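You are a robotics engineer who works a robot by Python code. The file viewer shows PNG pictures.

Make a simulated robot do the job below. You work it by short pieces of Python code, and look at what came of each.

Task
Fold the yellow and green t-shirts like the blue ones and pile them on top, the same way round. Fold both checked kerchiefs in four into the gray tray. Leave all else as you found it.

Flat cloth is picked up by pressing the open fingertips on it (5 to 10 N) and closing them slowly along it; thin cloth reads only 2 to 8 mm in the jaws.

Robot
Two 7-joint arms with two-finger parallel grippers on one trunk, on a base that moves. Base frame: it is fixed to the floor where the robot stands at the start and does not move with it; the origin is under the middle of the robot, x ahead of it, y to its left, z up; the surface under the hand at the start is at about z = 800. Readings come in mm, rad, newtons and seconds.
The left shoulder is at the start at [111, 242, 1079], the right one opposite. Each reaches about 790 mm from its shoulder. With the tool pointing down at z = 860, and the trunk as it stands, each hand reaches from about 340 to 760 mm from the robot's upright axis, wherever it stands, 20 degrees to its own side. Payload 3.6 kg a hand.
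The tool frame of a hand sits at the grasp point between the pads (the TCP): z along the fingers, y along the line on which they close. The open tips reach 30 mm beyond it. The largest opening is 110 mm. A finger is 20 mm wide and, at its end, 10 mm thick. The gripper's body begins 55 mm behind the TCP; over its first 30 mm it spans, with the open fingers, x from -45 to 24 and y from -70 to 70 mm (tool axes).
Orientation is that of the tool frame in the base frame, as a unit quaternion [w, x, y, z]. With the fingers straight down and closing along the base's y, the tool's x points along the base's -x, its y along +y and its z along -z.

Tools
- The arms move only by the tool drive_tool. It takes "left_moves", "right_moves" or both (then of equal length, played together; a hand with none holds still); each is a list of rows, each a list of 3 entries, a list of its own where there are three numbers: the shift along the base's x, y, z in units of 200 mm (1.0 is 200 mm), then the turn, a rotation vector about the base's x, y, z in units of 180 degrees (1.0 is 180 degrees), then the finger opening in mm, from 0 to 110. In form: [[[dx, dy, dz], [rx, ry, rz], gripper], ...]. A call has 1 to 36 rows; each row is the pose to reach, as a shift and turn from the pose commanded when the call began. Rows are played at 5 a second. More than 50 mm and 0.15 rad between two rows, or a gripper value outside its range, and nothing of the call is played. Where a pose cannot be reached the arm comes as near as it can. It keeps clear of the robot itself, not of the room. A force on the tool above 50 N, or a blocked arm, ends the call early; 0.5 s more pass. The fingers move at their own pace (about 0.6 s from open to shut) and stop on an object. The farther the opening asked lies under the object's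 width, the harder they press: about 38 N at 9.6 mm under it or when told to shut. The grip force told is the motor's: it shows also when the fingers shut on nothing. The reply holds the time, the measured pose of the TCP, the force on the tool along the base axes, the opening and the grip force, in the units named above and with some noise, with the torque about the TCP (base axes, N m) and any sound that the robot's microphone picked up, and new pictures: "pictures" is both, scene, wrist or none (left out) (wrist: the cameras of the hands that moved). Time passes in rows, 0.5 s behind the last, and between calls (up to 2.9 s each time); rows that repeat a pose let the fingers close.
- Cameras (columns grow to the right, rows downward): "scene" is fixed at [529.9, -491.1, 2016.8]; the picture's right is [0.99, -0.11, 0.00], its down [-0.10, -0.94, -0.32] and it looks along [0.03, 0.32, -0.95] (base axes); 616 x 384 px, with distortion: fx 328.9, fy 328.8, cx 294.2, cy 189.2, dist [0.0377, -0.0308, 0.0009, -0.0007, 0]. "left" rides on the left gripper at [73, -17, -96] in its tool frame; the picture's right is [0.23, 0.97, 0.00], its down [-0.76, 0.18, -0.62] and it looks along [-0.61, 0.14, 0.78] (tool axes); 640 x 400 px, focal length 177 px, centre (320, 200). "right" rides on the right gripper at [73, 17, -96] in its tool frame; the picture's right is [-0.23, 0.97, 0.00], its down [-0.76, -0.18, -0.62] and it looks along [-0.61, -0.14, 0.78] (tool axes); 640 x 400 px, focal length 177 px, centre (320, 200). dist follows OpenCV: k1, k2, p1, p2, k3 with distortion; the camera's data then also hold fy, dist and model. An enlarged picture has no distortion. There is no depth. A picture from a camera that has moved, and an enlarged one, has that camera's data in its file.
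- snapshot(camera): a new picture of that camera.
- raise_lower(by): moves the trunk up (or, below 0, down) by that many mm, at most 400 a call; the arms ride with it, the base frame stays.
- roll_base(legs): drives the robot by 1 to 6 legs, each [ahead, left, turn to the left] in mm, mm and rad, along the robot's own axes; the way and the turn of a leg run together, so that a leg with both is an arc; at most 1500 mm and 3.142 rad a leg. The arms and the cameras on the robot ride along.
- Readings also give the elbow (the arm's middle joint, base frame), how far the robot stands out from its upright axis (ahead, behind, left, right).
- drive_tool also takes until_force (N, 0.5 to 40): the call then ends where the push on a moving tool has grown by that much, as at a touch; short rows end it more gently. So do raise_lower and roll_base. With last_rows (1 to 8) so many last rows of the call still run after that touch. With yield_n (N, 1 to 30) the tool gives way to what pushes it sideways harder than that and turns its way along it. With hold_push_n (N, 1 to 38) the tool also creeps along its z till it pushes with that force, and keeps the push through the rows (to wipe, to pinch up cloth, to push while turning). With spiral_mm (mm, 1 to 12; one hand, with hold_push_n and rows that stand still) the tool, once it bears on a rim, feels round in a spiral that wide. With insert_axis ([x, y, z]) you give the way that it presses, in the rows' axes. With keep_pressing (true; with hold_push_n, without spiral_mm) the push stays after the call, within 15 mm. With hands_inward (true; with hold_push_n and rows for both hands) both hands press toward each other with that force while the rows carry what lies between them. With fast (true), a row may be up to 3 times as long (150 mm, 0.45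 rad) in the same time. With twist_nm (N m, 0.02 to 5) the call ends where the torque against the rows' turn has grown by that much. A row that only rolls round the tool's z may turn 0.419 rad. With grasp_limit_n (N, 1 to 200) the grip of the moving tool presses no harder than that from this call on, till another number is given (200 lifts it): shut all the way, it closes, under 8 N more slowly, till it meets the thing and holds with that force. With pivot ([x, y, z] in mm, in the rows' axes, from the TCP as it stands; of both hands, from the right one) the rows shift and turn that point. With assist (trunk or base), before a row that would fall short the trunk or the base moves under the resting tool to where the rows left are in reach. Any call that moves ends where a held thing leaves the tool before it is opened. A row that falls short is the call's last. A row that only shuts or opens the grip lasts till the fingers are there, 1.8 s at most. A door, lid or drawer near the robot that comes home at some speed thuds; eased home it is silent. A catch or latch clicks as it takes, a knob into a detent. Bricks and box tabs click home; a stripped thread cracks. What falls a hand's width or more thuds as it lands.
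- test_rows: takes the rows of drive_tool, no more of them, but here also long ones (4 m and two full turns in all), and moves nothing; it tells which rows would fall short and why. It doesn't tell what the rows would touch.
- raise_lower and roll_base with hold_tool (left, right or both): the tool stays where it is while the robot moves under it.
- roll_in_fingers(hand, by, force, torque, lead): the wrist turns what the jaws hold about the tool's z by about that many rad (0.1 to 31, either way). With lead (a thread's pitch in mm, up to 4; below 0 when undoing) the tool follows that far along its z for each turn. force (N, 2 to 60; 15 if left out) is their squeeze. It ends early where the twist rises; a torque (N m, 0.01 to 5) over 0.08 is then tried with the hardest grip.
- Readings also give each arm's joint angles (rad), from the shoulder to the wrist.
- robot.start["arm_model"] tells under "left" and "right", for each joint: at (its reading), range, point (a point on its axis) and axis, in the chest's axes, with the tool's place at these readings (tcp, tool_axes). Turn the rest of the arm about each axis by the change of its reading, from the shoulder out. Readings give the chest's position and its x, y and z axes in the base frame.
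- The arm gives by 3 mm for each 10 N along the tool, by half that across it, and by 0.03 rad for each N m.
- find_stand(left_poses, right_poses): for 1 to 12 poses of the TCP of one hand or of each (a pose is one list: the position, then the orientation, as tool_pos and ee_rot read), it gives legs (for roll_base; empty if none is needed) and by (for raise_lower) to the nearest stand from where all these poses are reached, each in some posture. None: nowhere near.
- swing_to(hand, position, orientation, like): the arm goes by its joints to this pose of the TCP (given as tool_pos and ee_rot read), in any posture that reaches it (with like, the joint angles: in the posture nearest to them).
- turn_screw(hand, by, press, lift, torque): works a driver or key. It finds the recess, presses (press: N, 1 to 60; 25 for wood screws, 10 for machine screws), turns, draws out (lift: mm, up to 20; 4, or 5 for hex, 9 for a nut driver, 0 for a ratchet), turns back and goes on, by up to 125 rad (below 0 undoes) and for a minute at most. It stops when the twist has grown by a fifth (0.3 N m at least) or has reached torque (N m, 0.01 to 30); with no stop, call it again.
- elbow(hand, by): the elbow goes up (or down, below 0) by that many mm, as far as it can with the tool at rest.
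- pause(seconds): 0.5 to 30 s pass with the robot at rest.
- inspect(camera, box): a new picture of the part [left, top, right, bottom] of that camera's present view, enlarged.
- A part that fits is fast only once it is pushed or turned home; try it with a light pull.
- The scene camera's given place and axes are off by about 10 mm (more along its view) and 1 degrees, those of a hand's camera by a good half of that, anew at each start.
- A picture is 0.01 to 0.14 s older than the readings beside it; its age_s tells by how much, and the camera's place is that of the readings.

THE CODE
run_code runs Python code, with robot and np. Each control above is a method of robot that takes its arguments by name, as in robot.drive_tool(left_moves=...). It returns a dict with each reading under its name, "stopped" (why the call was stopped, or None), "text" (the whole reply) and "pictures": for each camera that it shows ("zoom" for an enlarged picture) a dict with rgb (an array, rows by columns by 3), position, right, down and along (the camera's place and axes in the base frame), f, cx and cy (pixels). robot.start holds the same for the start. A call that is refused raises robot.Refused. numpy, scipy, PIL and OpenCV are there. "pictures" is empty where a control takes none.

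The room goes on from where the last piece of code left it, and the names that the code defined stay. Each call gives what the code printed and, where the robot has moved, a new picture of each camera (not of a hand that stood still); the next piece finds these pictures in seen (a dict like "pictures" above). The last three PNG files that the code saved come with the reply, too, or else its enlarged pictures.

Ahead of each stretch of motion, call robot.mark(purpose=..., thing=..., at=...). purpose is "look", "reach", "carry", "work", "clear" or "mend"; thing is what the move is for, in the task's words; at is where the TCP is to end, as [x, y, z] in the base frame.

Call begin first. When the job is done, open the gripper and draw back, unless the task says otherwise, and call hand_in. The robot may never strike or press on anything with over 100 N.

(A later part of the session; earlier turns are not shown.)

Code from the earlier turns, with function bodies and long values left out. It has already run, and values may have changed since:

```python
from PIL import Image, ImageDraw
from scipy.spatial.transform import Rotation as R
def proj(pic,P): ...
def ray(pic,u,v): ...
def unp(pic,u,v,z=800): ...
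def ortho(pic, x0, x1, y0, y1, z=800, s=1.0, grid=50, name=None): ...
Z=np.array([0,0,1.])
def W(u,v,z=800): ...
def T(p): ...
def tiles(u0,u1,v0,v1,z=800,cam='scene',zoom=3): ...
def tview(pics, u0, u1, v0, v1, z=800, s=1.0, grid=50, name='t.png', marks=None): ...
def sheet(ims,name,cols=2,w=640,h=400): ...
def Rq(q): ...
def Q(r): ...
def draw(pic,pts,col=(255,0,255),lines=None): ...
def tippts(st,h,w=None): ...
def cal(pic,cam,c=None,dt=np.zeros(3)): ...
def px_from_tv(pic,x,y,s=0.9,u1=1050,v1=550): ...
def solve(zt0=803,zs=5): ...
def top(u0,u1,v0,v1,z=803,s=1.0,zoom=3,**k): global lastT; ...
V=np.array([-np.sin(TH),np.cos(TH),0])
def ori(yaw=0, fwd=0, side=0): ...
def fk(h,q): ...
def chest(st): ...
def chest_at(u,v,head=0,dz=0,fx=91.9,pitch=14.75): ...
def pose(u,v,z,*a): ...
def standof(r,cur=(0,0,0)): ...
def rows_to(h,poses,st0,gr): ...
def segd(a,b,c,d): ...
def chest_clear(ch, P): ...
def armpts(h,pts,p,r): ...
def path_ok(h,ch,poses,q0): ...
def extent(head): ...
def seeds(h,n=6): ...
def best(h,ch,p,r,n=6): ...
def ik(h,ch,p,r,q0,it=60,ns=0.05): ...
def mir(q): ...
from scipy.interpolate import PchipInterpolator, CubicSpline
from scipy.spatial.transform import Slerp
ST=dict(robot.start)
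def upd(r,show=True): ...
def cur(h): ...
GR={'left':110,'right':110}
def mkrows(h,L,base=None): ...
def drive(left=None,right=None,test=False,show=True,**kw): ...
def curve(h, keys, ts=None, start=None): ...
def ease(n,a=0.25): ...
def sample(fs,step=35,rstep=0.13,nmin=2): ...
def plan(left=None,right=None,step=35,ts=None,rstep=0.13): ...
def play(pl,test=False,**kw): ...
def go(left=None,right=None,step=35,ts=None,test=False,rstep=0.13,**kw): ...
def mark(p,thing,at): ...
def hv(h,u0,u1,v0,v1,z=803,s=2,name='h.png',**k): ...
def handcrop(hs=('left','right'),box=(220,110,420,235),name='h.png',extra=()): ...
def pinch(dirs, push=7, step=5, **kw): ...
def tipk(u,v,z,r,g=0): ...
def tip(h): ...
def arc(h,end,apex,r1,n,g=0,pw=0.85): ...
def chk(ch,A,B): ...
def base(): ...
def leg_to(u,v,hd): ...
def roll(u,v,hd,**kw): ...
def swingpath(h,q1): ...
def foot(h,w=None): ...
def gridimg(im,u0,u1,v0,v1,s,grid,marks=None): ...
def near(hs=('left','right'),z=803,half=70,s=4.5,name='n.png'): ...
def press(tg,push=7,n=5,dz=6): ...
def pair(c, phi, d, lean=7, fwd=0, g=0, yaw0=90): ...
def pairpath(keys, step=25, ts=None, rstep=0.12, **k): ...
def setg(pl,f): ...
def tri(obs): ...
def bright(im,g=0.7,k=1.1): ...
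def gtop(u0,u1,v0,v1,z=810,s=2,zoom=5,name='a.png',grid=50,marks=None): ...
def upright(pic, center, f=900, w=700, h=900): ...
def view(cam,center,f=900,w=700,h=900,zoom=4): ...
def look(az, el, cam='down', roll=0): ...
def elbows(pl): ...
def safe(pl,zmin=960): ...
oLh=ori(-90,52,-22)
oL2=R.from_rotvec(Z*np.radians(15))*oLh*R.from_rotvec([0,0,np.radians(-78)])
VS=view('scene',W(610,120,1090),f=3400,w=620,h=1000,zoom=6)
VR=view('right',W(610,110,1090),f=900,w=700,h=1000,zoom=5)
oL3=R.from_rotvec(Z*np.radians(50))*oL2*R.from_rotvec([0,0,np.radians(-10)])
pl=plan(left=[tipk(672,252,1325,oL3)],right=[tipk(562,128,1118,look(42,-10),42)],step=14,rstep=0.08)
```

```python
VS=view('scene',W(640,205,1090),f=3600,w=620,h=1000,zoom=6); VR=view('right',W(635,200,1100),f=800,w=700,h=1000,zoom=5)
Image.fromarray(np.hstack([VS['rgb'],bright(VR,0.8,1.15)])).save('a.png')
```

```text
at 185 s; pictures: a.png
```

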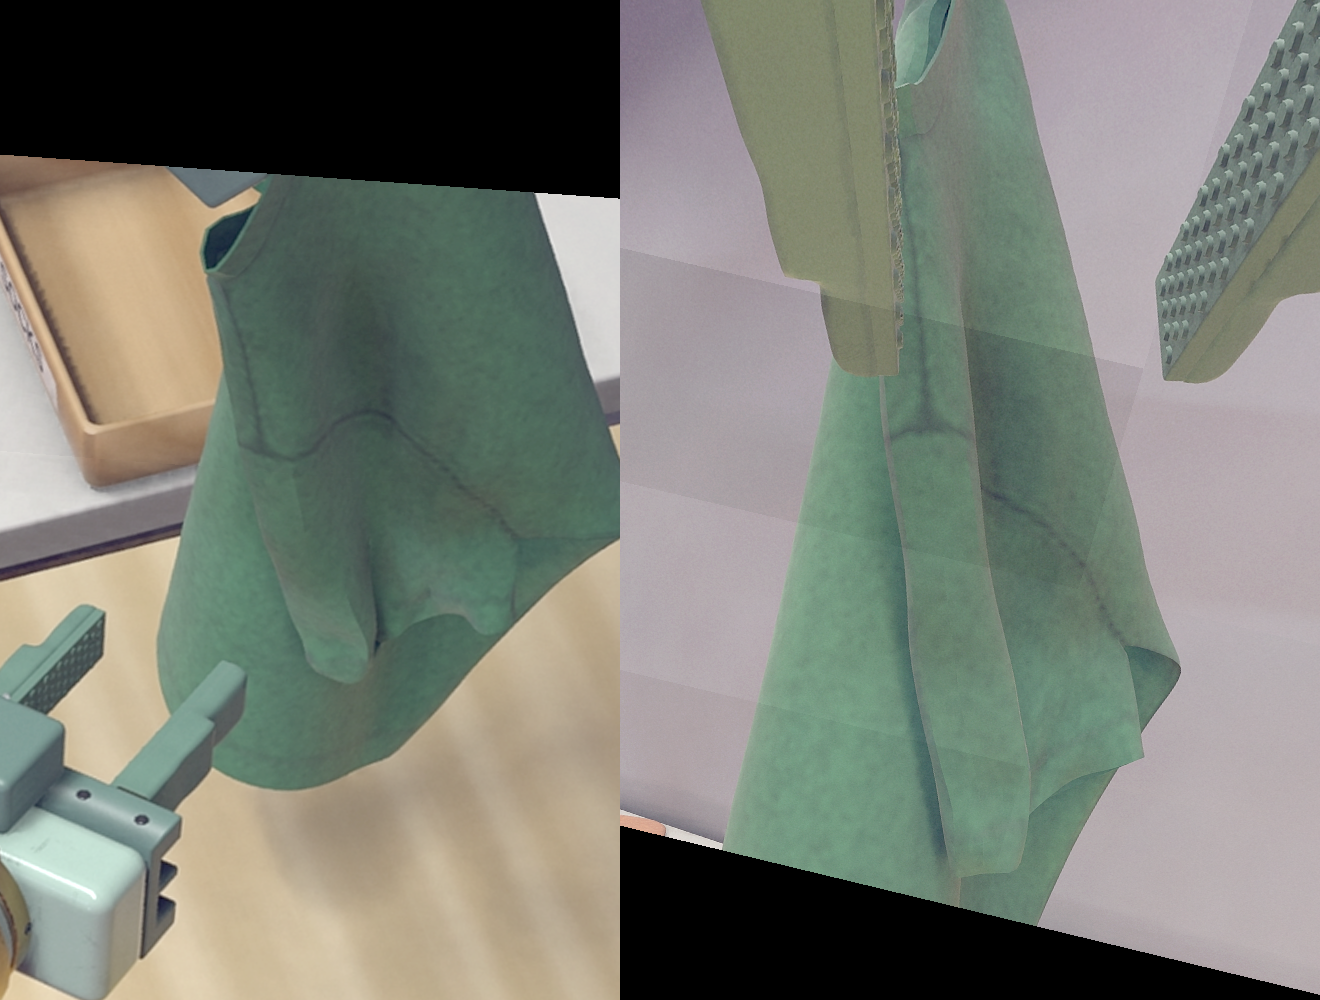

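```python
S,_=tri([(VS,(261,452)),(VR,(307,430))]); print(S,_)
print('collar',tri([(VS,(224,288)),(VR,(285,137))]))
print('armpit',tri([(VS,(518,538)),(VR,(507,647))]))
oG=look(42,-10); dz=T(oG.apply([0,0,1]))
pl=plan(right=[tipk(*(S-25*dz),oG,42),tipk(*(S+19*dz),oG,42)],step=13)
if safe(pl,930):
    mark('reach','green t-shirt',pl['right'][-1][0]); r=play(pl)
    VS=view('scene',W(*S),f=6000,w=620,h=900,zoom=6); VR=view('right',W(*S),f=900,w=700,h=900,zoom=4)
    Image.fromarray(np.hstack([VS['rgb'],bright(VR,0.8,1.15)])).save('a.png')
```

```text
[ 622.107  205.598 1119.671] [array([-0.1, -0.1]), array([0.1, 0.1])]
collar (array([ 609.235,  203.226, 1203.202]), [array([-0.2, -0.1]), array([0.2, 0.1])])
armpit (array([ 716.975,  193.687, 1053.77 ]), [array([1.2, 1.6]), array([-1.8, -1.1])])
test: every row is in reach
right lowest elbow [ 445. -200. 1062.] end q [ 1.73  0.57 -1.2   2.14  0.88 -1.12  1.34]
l [ 652.9  234.8 1341.7] F [-0.4 -0.4 -0.8] open 2.2 g 38.1 q [ 2.67 -0.33 -1.81  0.42  2.26 -2.4   2.44]
r [ 613.7  198.2 1120.6] F [ 0.2 -0.1  0.2] open 43.0 g 0.0 q [ 1.73  0.57 -1.2   2.15  0.88 -1.13  1.35]
["right joints allow a turn about the tool's z of: [2.443, -6.109]", 'stops so far: 1']
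at 188 s; pictures: scene, right, a.png
```

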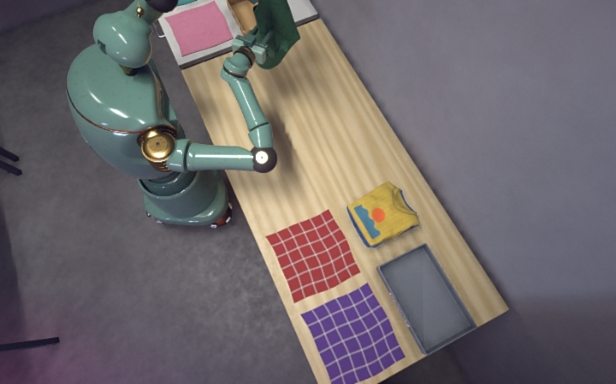

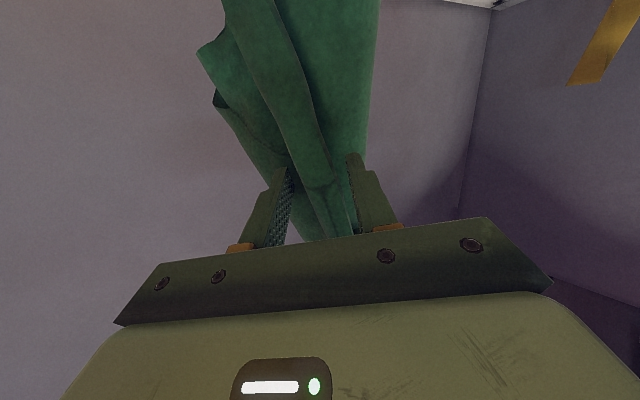

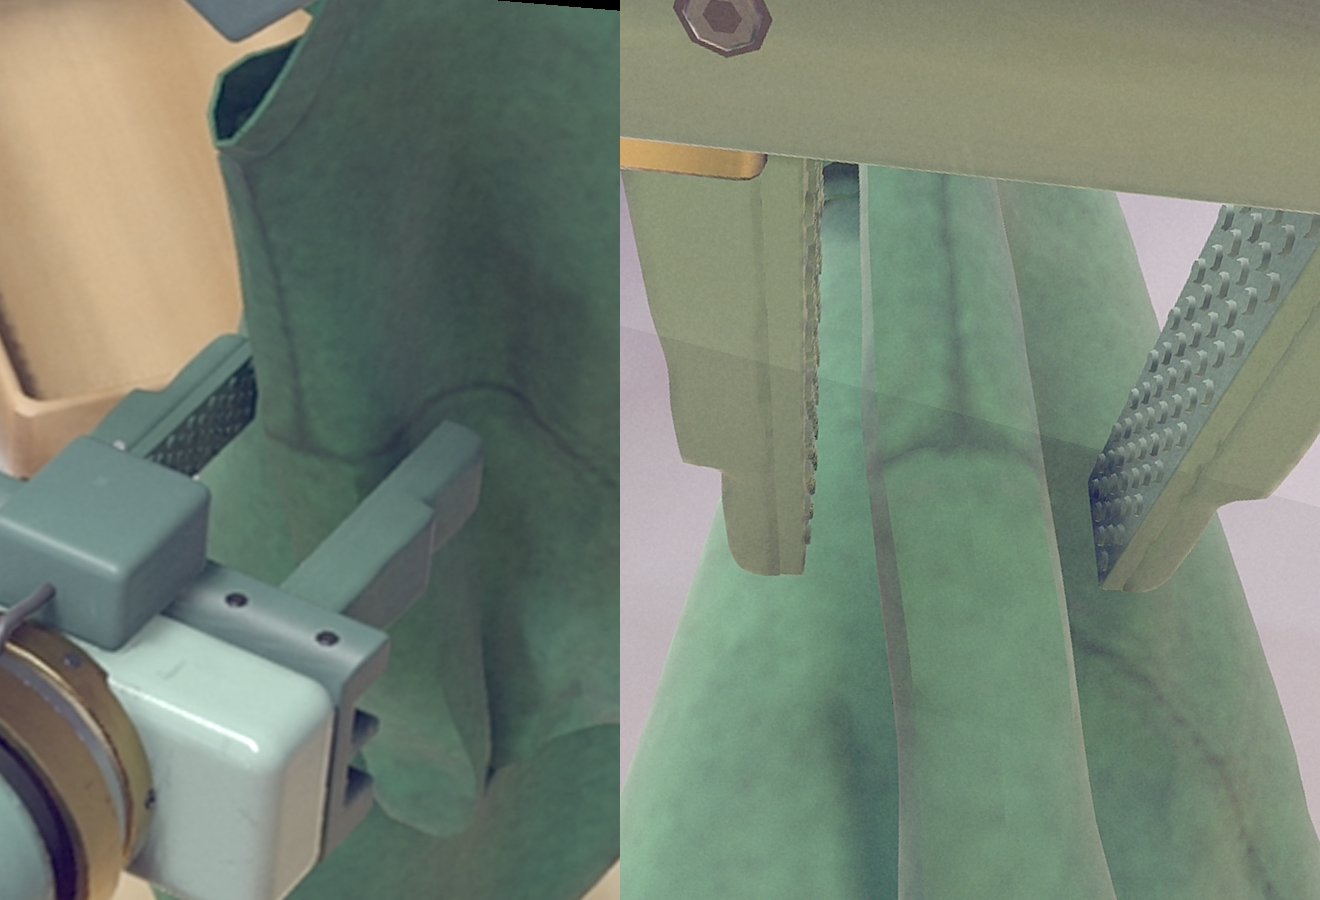

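```python
t=tip('right')
r=drive(right=[tipk(*t,oG,g) for g in(30,17,6,0,0)])
cV=150
P=pair((660,cV,1255),0,122,lean=8,fwd=38)
pl=plan(left=[tipk(668,268,1295,Slerp([0,1],R.concatenate([oL3,P['left'][1]]))(.5)),P['left']],right=[tipk(648,110,1170,Slerp([0,1],R.concatenate([oG,P['right'][1]]))(.5)),P['right']],ts=[.5,1],step=20,rstep=0.1)
print([round(np.linalg.norm((p[0]+p[1].apply([0,0,30]))-(q_[0]+q_[1].apply([0,0,30])))) for p,q_ in zip(pl['left'],pl['right'])])
if ST['right_opening']>1 and safe(pl,930):
    mark('work','green t-shirt',pl['right'][-1][0]); r=play(pl)
    VS=view('scene',W(660,cV,1060),f=2300,w=800,h=900,zoom=5); Image.fromarray(VS['rgb']).save('a.png')
```

```text
l [ 653.   234.9 1341.7] F [-0.2 -0.3 -0.9] open 2.2 g 37.9 q [ 2.67 -0.33 -1.81  0.42  2.26 -2.4   2.44]
r [ 613.5  198.4 1121.3] F [0.2 0.  0. ] open 2.5 g 37.9 q [ 1.73  0.57 -1.2   2.14  0.88 -1.12  1.34]
["right joints allow a turn about the tool's z of: [2.443, -6.109]", 'stops so far: 1']
[214, 212, 210, 209, 207, 205, 203, 202, 201, 201, 201, 201, 201, 202, 203, 204, 206, 208, 210, 213, 216, 220, 224, 229, 233, 236, 240, 242, 244]
test: every row is in reach
left lowest elbow [ 435.  500. 1237.] end q [ 2.33  0.31 -1.1   1.31  2.21 -2.3   0.26]
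right lowest elbow [ 443. -203. 1067.] end q [ 2.49  0.54 -1.39  1.38  2.3  -2.02 -0.02]
l [ 642.1  275.7 1277.9] F [-0.  -0.4 -0.4] open 2.2 g 38.1 q [ 2.32  0.31 -1.09  1.31  2.21 -2.31  0.26]
r [ 641.    24.2 1277.9] F [ 0.1  0.2 -0.5] open 2.5 g 37.8 q [ 2.5   0.55 -1.41  1.38  2.3  -2.   -0.02]
["left joints allow a turn about the tool's z of: [3.491, -3.316]", "right joints allow a turn about the tool's z of: [3.316, -3.491]", 'stops so far: 1']
at 197 s; pictures: scene, right, left, a.png
```

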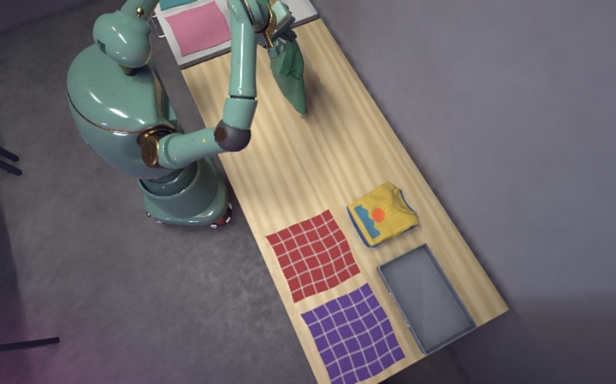

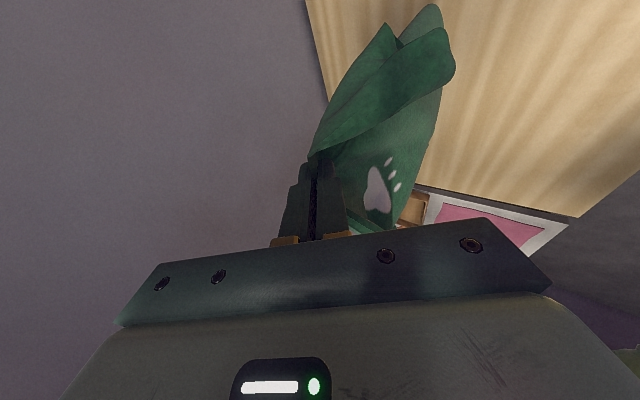

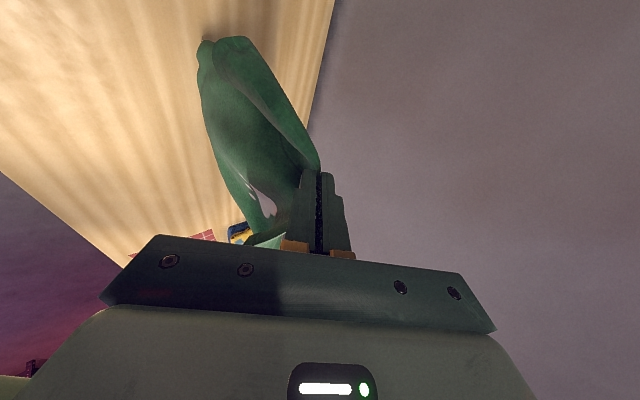

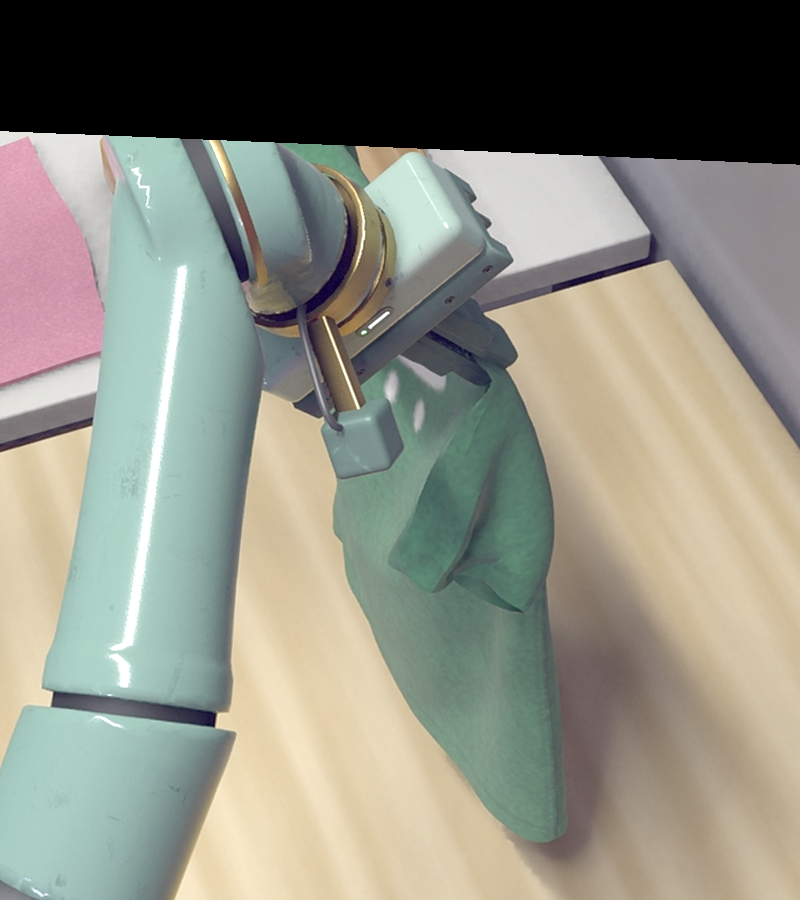

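```python
pr=cal(robot.snapshot(camera='right')['pictures']['right'],'right'); pl_=cal(robot.snapshot(camera='left')['pictures']['left'],'left')
print('hemR',tri([(VS,(553,838)),(pr,(432,4))]))
print('sleeve top',tri([(VS,(400,570)),(pr,(455,68))]))
print('armpit corner',tri([(VS,(522,610)),(pr,(388,23))]))
VR=view('right',W(650,60,1080),f=700,w=600,h=900,zoom=3); VL=view('left',W(650,240,1080),f=700,w=600,h=900,zoom=3)
Image.fromarray(np.hstack([bright(VL,.8,1.1),bright(VR,0.8,1.1)])).save('a.png')
```

```text
hemR (array([685.123, -14.914, 890.087]), [array([-3.3,  1.2]), array([-1.4,  0.3])])
sleeve top (array([ 596.362,   -6.142, 1165.376]), [array([-2. ,  0.1]), array([-1.5, -0.4])])
armpit corner (array([ 648.293,  -35.199, 1145.026]), [array([ 0.7, -0.5]), array([ 0.5, -0.3])])
at 197 s; pictures: a.png
```

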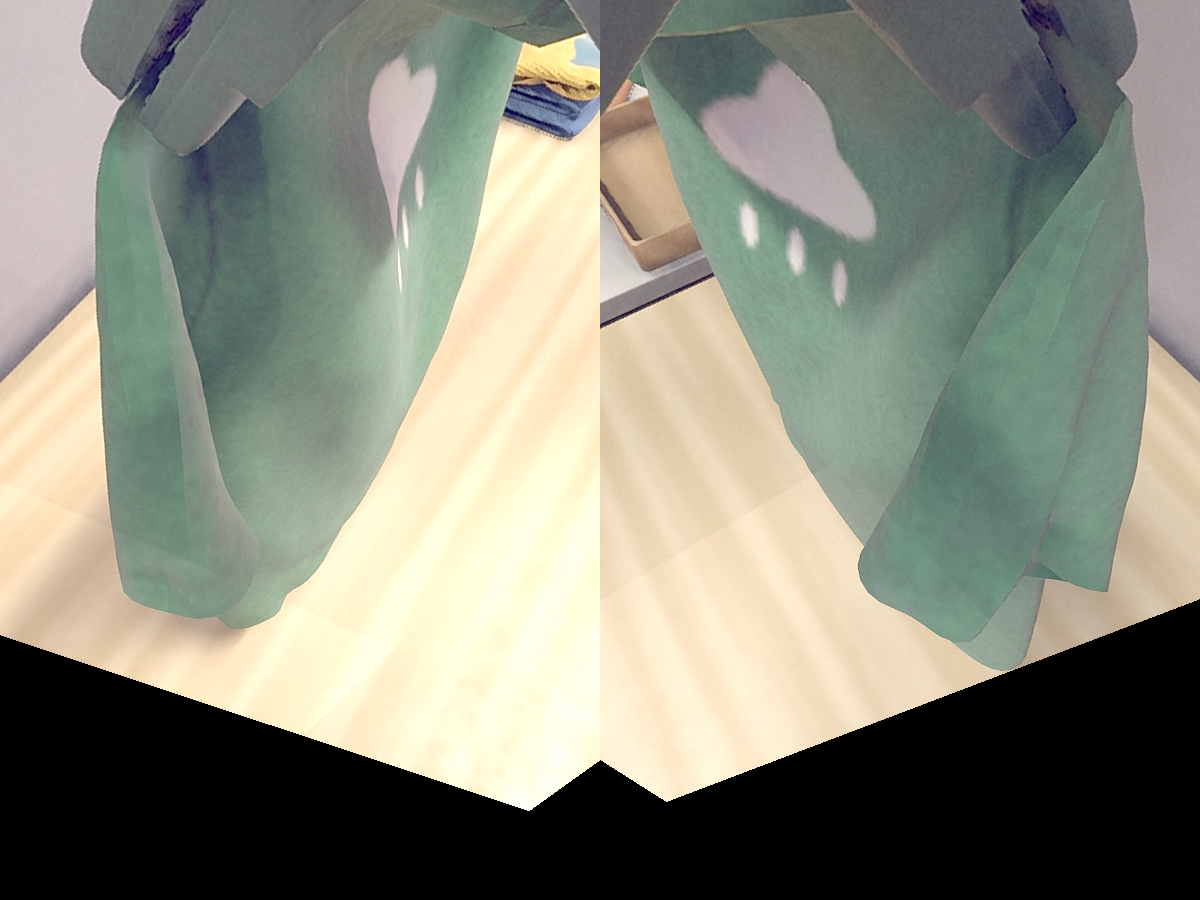

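```python
def pair(c,phi,d,lean=7,fwd=0,roll=0,g=0,yaw0=90):
    Rz=R.from_rotvec(Z*np.radians(phi)); out={}
    for h,s in(('left',1),('right',-1)):
        r=Rz*ori(-yaw0*s,fwd,-lean*s)*R.from_rotvec([0,0,np.radians(roll*s)]); p=W(*c)+Rz.apply(V)*d*s
        out[h]=(p-r.apply([0,0,30]),r,g)
    return out
def pairpath(keys,step=25,ts=None,rstep=0.12,**k):
    K=np.array([list(x)+[0]*(8-len(x)) for x in keys],float)
    if ts is None:
        dd=np.maximum(np.linalg.norm(np.diff(K[:,:3],axis=0),axis=1),np.abs(np.diff(K[:,[3,6,7]],axis=0)).max(1)*3.2)+1; ts=np.r_[0,np.cumsum(dd)]/dd.sum()
    f=PchipInterpolator(ts,K)
    fs=[(lambda s,h=h:(lambda x:pair(x[:3],x[3],x[4],x[5],x[6],x[7],**k)[h])(f(s))) for h in('left','right')]
    o=sample(fs,step,rstep); return {'left':o[0],'right':o[1]}
cV=140
pl=pairpath([(660,150,1255,0,122,8,38,0),(805,cV,1205,0,130,2,48,55)],step=18,rstep=0.1)
if safe(pl):
    mark('work','green t-shirt',pl['right'][-1][0]); r=play(pl)
    VS=view('scene',W(800,cV,1030),f=2300,w=700,h=900,zoom=5)
    VR=view('right',W(800,40,1060),f=600,w=500,h=900,zoom=3); VL=view('left',W(800,240,1060),f=600,w=500,h=900,zoom=3)
    Image.fromarray(np.hstack([VS['rgb'],bright(VL,.8,1.1),bright(VR,0.8,1.1)])).save('a.png')
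```

```text
test: every row is in reach
left lowest elbow [ 471.  432. 1177.] end q [ 2.09  0.08 -0.94  0.92  1.43 -1.94 -1.25]
right lowest elbow [ 445. -141. 1195.] end q [ 2.19  0.37 -1.24  1.05  1.69 -1.75 -1.36]
l [ 782.4  271.1 1225.2] F [-0.1 -0.9 -0.4] open 2.2 g 38.6 q [ 2.1   0.09 -0.96  0.92  1.45 -1.93 -1.24]
r [ 783.5    8.8 1225.5] F [-0.1  0.9 -0.4] open 2.5 g 37.9 q [ 2.19  0.36 -1.23  1.04  1.68 -1.76 -1.36]
["left joints allow a turn about the tool's z of: [1.745, -4.363]", "right joints allow a turn about the tool's z of: [4.363, -1.571]", 'stops so far: 1']
at 202 s; pictures: scene, right, left, a.png
```

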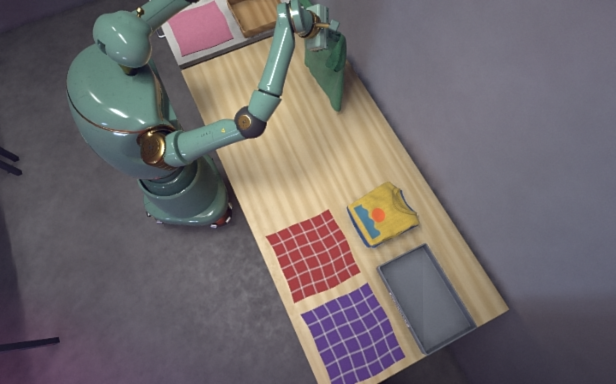

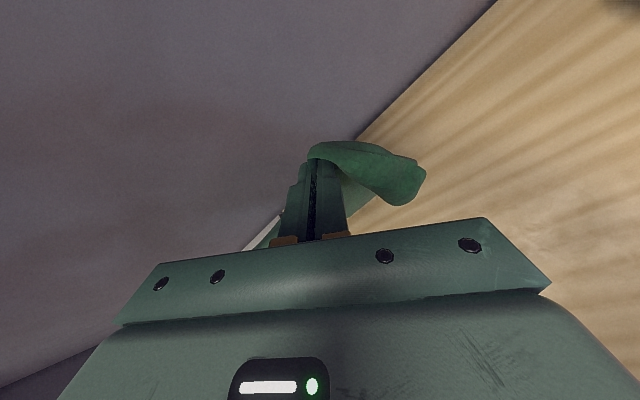

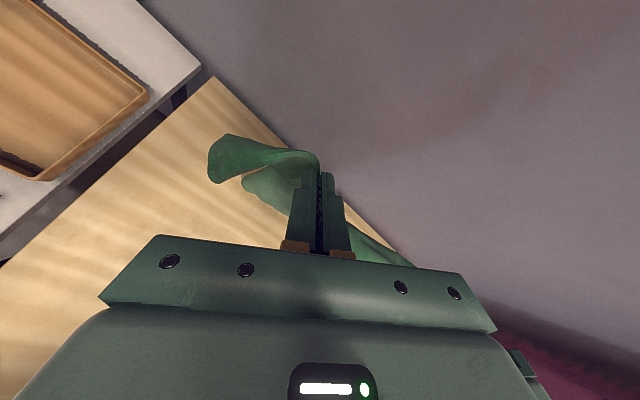

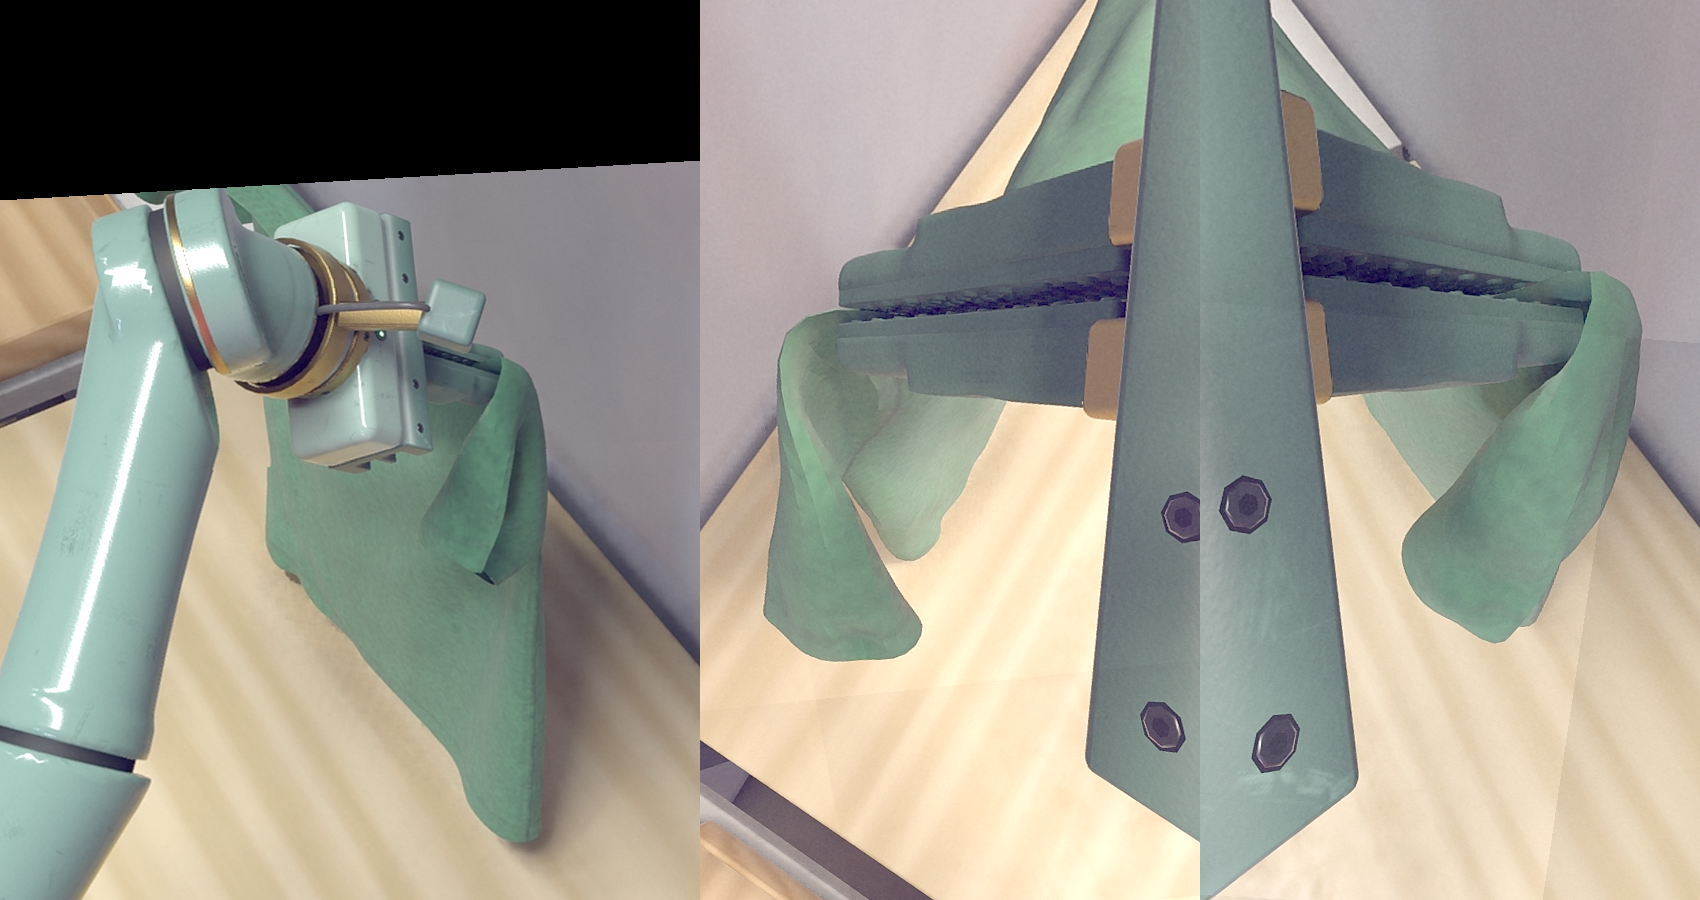

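```python
pl=pairpath([(805,cV,1205,0,130,2,48,55),(790,cV,1168,0,131,2,46,55),(705,cV,1075,0,131,2,38,52),(590,cV,955,0,131,2,25,48)],step=22,rstep=0.1)
if safe(pl):
    mark('work','green t-shirt',pl['right'][-1][0]); r=play(pl)
    VS=view('scene',W(680,cV,880),f=2300,w=700,h=900,zoom=5)
    VR=view('right',W(600,10,880),f=500,w=500,h=900,zoom=3); VL=view('left',W(600,270,880),f=500,w=500,h=900,zoom=3)
    Image.fromarray(np.hstack([VS['rgb'],bright(VL,.8,1.1),bright(VR,0.8,1.1)])).save('a.png')
```

```text
test: every row is in reach
left lowest elbow [ 461.  554. 1074.] end q [ 1.78  0.5  -1.26  2.03  2.   -2.22 -0.18]
right lowest elbow [ 394. -266. 1115.] end q [ 1.97  0.84 -1.48  2.13  1.94 -1.86 -0.53]
l [577.  272.3 982.6] F [ 0.2 -0.6 -0.2] open 2.2 g 38.2 q [ 1.79  0.5  -1.27  2.03  2.01 -2.21 -0.19]
r [576.8   7.9 982.2] F [-0.1  0.4 -0.3] open 2.5 g 38.1 q [ 1.98  0.84 -1.49  2.14  1.94 -1.85 -0.55]
["left joints allow a turn about the tool's z of: [3.142, -3.316]", "right joints allow a turn about the tool's z of: [3.665, -2.967]", 'stops so far: 1']
at 208 s; pictures: scene, right, left, a.png
```

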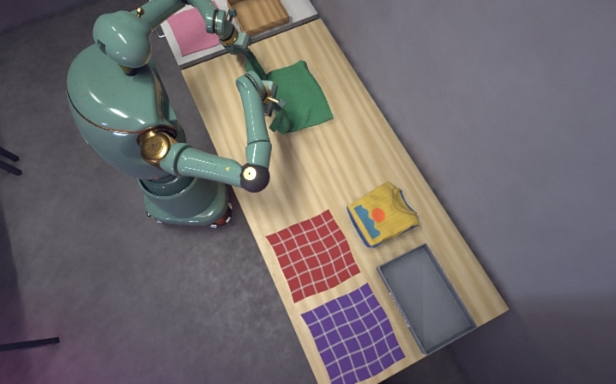

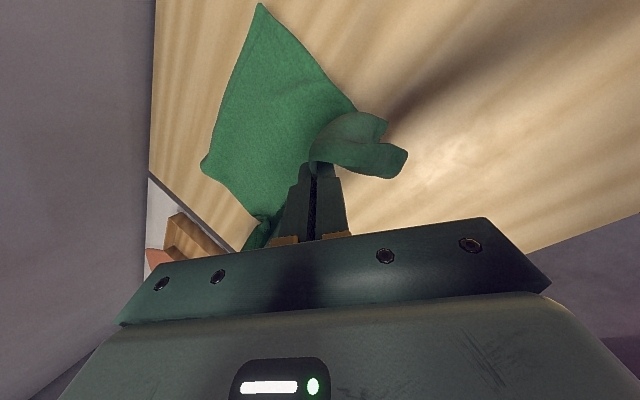

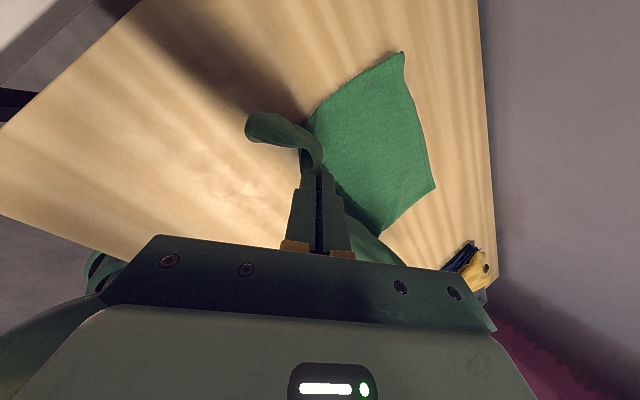

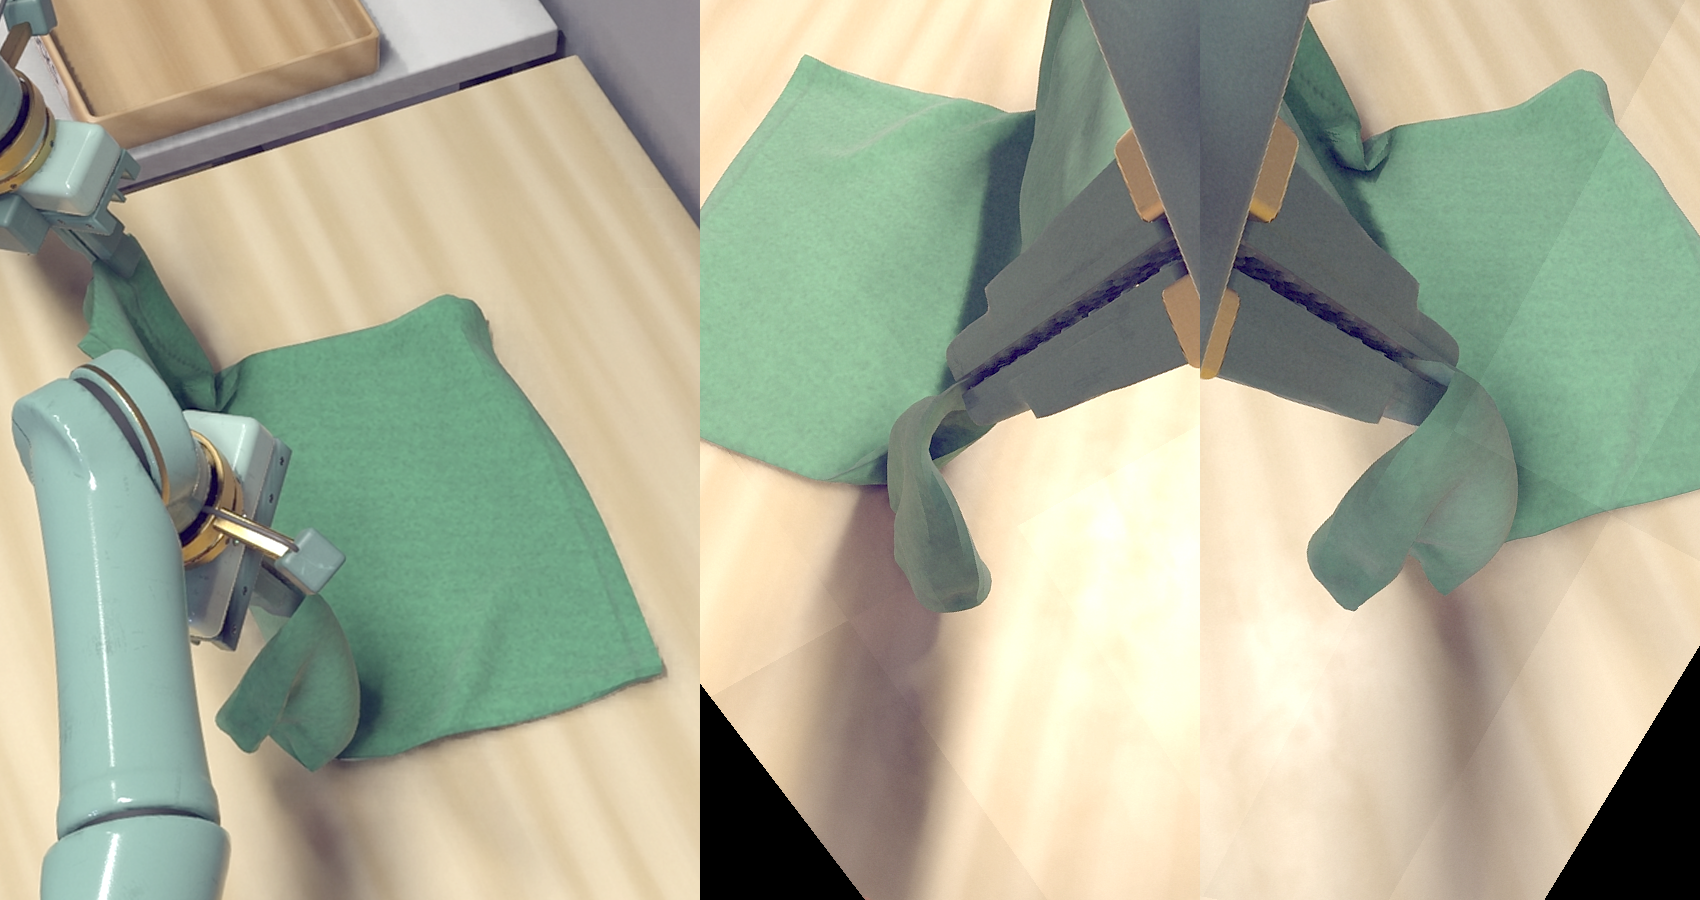

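```python
mark('work','green t-shirt',W(385,cV,845))
r=upd(robot.roll_base(legs=[[-62,0,0]])); print(np.round(base(),1))
c0=(tip('left')+tip('right'))/2; print(c0)
pl=pairpath([(*c0,0,131,2,25,48),(490,cV,900,0,131,2,24,48),(440,cV,850,0,131,2,22,42),(395,cV,822,0,131,2,20,15)],step=14,rstep=0.1)
if safe(pl):
    r=play(pl)
    gtop(300,860,-180,460,805,1.6,5)
    handcrop(box=(60,0,580,300))
```

```text
l [515.6 273.9 980.9] F [ 0.7 -0.2 -0.3] open 2.2 g 37.8 q [ 1.79  0.5  -1.27  2.03  2.01 -2.21 -0.19]
r [515.8   9.3 980.8] F [ 0.2  0.6 -0.5] open 2.5 g 37.8 q [ 1.98  0.84 -1.49  2.14  1.95 -1.85 -0.55]
['stops so far: 1']
[ -6.7 193.4  -0.5]
[528.212 141.693 953.597]
test: right hand would fall short: row 15, 16, 17, 18, 19, 20 (row 15: joint 4 at its end (1 is at the shoulder); short by 4.0 mm and 0.017 rad; the last pose is in reach with the trunk moved by 50.0 mm; with assist the robot looks for a place from which the rows are in reach)
left lowest elbow [ 389.  561. 1012.] end q [ 1.6   0.52 -1.57  2.43  1.75 -2.14  0.79]
right lowest elbow [ 315. -285. 1064.] end q [ 2.51  0.53 -2.54  2.48  1.39 -0.97  0.38]
at 209 s; pictures: scene, right, left
```

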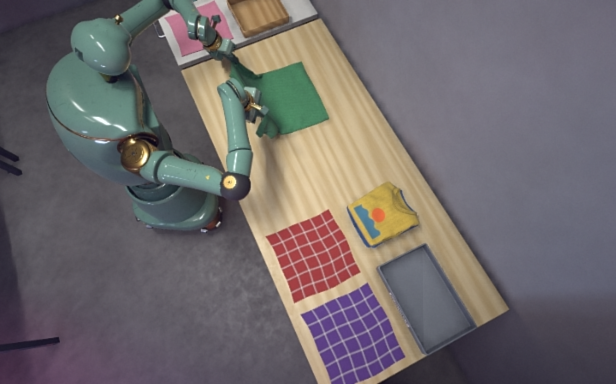

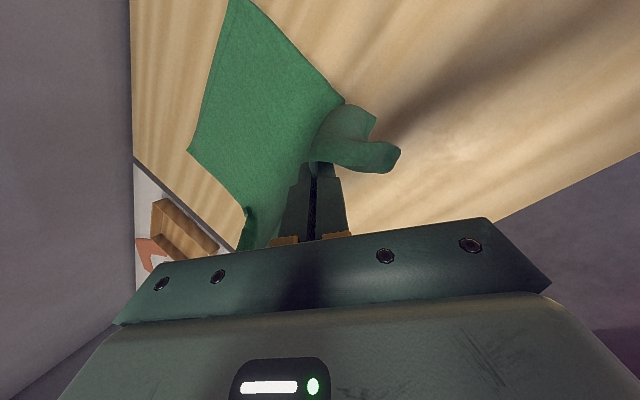

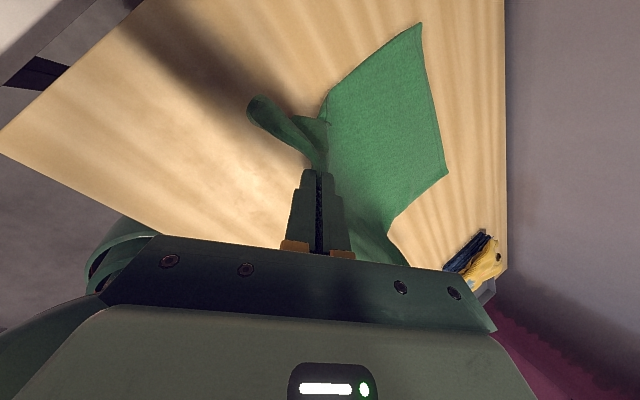

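```python
pl=pairpath([(*c0,0,131,2,25,48),(490,cV,900,0,131,2,20,48),(442,cV,850,0,131,1,14,42),(397,cV,818,0,131,0,8,12)],step=14,rstep=0.1)
if safe(pl):
    r=play(pl)
    gtop(300,860,-180,460,805,1.6,5)
    handcrop(box=(60,0,580,300))
```

```text
test: every row is in reach
left lowest elbow [ 392.  560. 1021.] end q [ 1.63  0.52 -1.54  2.28  1.94 -2.03  0.65]
right lowest elbow [ 325. -276. 1069.] end q [ 1.81  0.88 -1.73  2.41  1.84 -1.76  0.31]
l [390.5 270.9 848.7] F [ 0.4 -0.1 -0.3] open 2.2 g 38.2 q [ 1.65  0.52 -1.56  2.28  1.94 -2.02  0.65]
r [390.3   8.8 848.4] F [ 0.1  0.1 -0.2] open 2.5 g 37.4 q [ 1.81  0.88 -1.73  2.42  1.84 -1.77  0.32]
["left joints allow a turn about the tool's z of: [4.014, -2.443]", "right joints allow a turn about the tool's z of: [2.793, -3.84]", 'stops so far: 1']
at 217 s; pictures: scene, right, left, a.png, h.png
```

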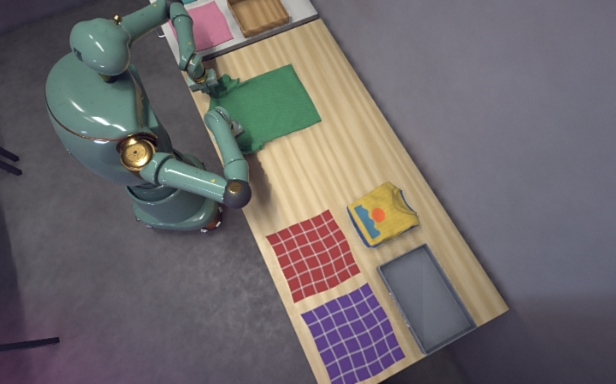

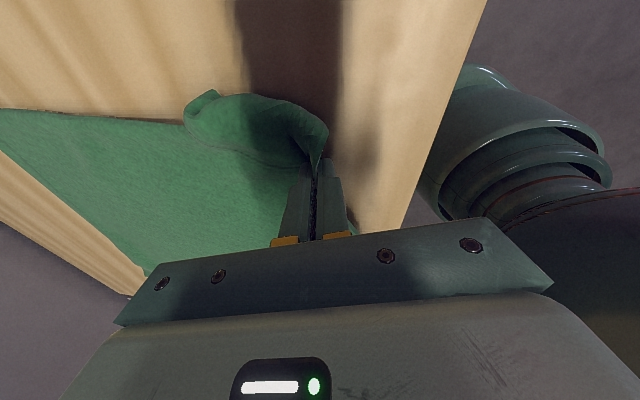

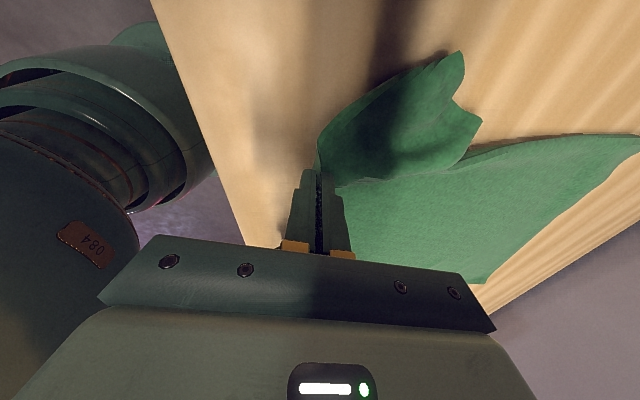

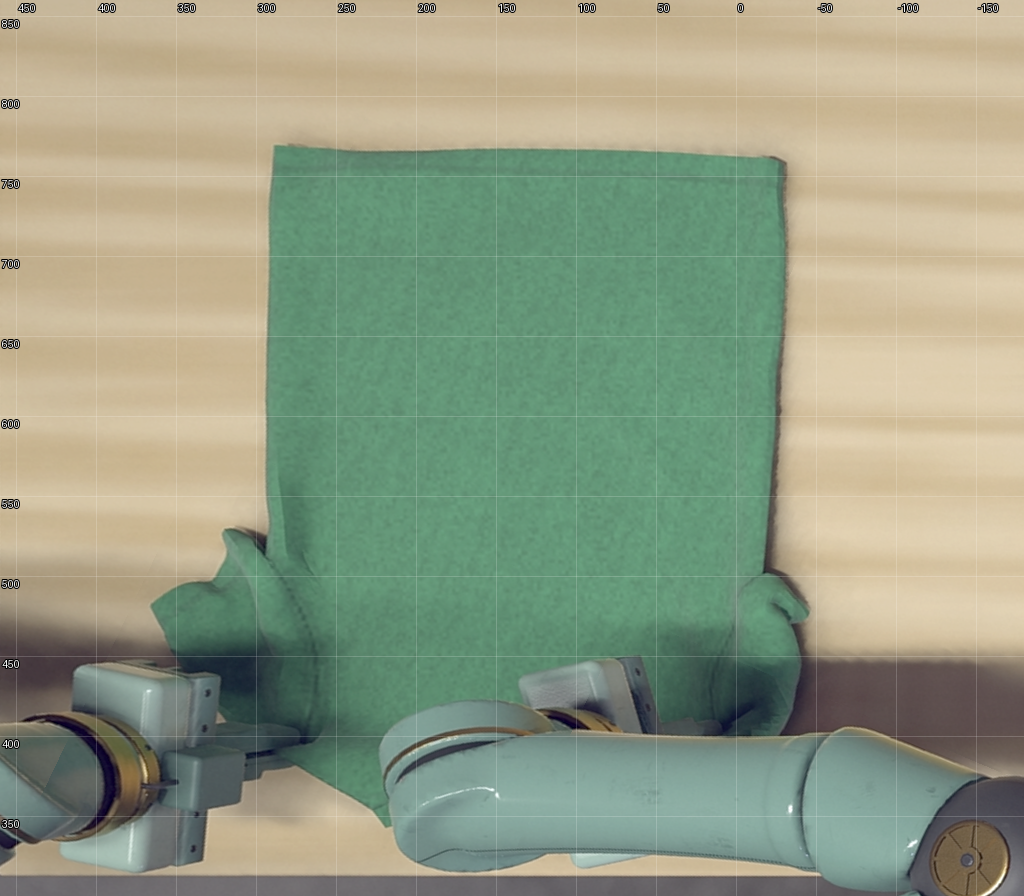

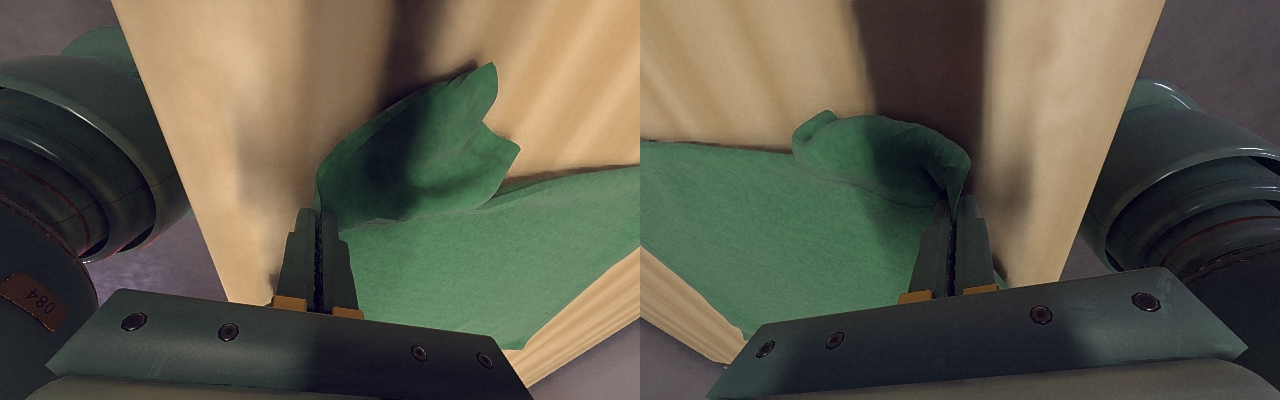

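```python
print(tip('left'), tip('right'), np.round(base(),1), GR)
VR=view('right',W(450,-20,810),f=900,w=700,h=600,zoom=3); VL=view('left',W(460,320,810),f=900,w=700,h=600,zoom=3)
Image.fromarray(np.hstack([bright(VL,.75,1.1),bright(VR,0.75,1.1)])).save('b.png')
gtop(300,600,-120,420,815,2.4,6)
```

```text
[394.74  270.971 819.   ] [394.54    8.683 818.7  ] [ -6.8 193.3  -0.5] {'left': 0, 'right': 0}
at 217 s; pictures: b.png, a.png
```

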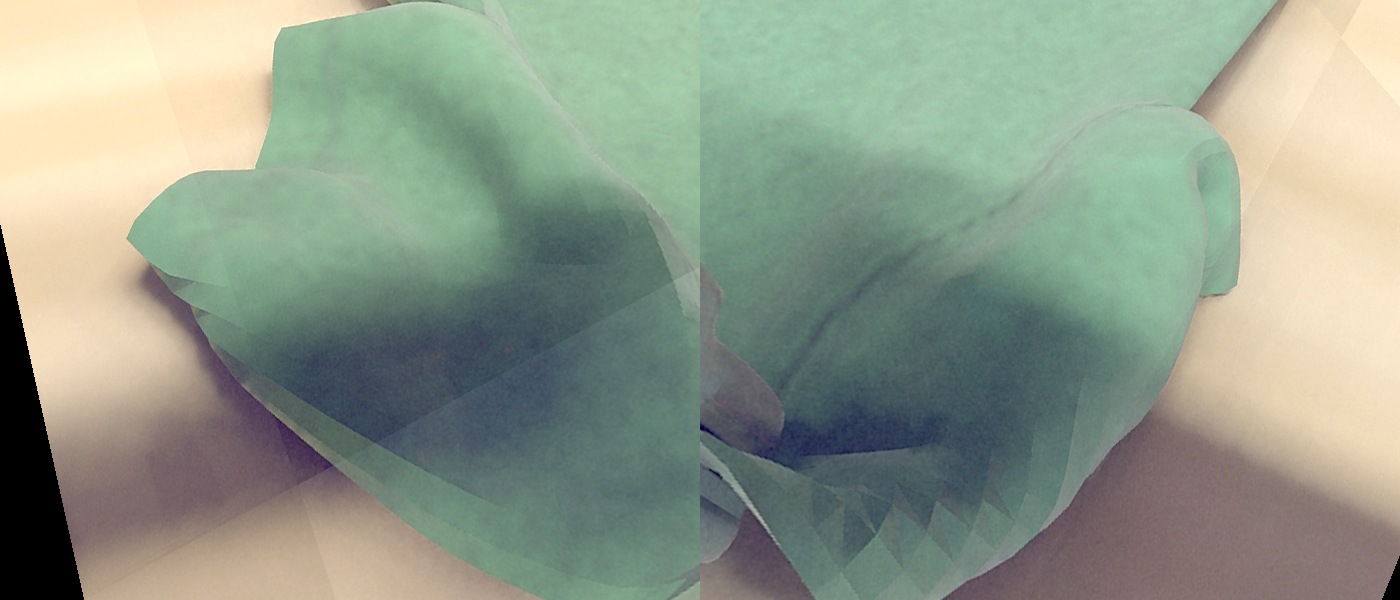

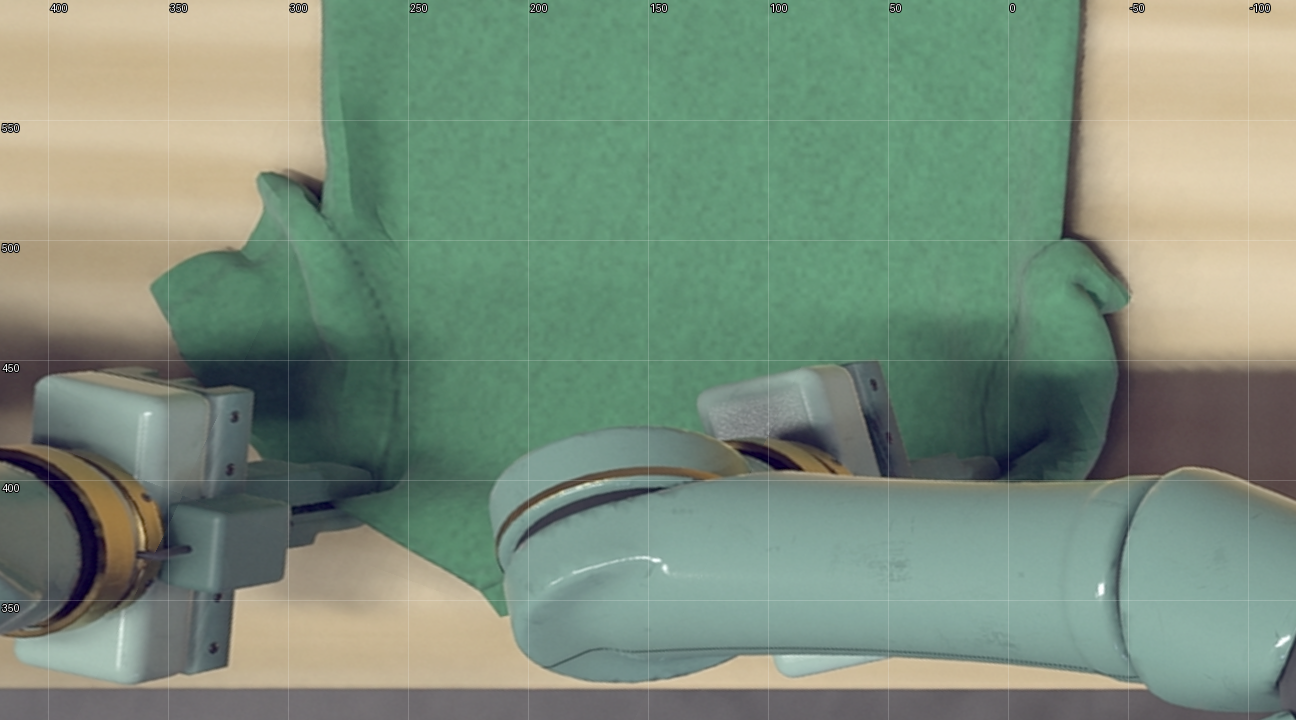

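```python
def oRt(fwd=8,side=0,roll=12): return ori(90,fwd,side)*R.from_rotvec([0,0,np.radians(-roll)])
pl=plan(right=[tipk(402,14,865,oRt(8,-4,28)),tipk(412,30,920,oRt(8,-8,45))],step=16)
if safe(pl):
    mark('mend','green t-shirt',pl['right'][-1][0]); r=play(pl)
    VR=view('right',W(430,-10,850),f=800,w=700,h=700,zoom=3); VS=view('scene',W(440,0,850),f=4500,w=700,h=700,zoom=6)
    Image.fromarray(np.hstack([VS['rgb'],bright(VR,0.75,1.1)])).save('b.png')
```

```text
test: every row is in reach
right lowest elbow [ 326. -273. 1074.] end q [ 2.1   0.68 -1.65  2.28  2.33 -2.02 -0.11]
l [391.  270.9 849.2] F [ 0.2 -0.6 -0.1] open 2.2 g 38.2 q [ 1.65  0.52 -1.56  2.28  1.94 -2.02  0.65]
r [408.3  33.7 950. ] F [-0.1  0.1 -0.7] open 2.5 g 38.0 q [ 2.1   0.69 -1.65  2.28  2.33 -2.02 -0.11]
["right joints allow a turn about the tool's z of: [3.84, -3.491]", 'stops so far: 1']
at 219 s; pictures: scene, right, b.png
```

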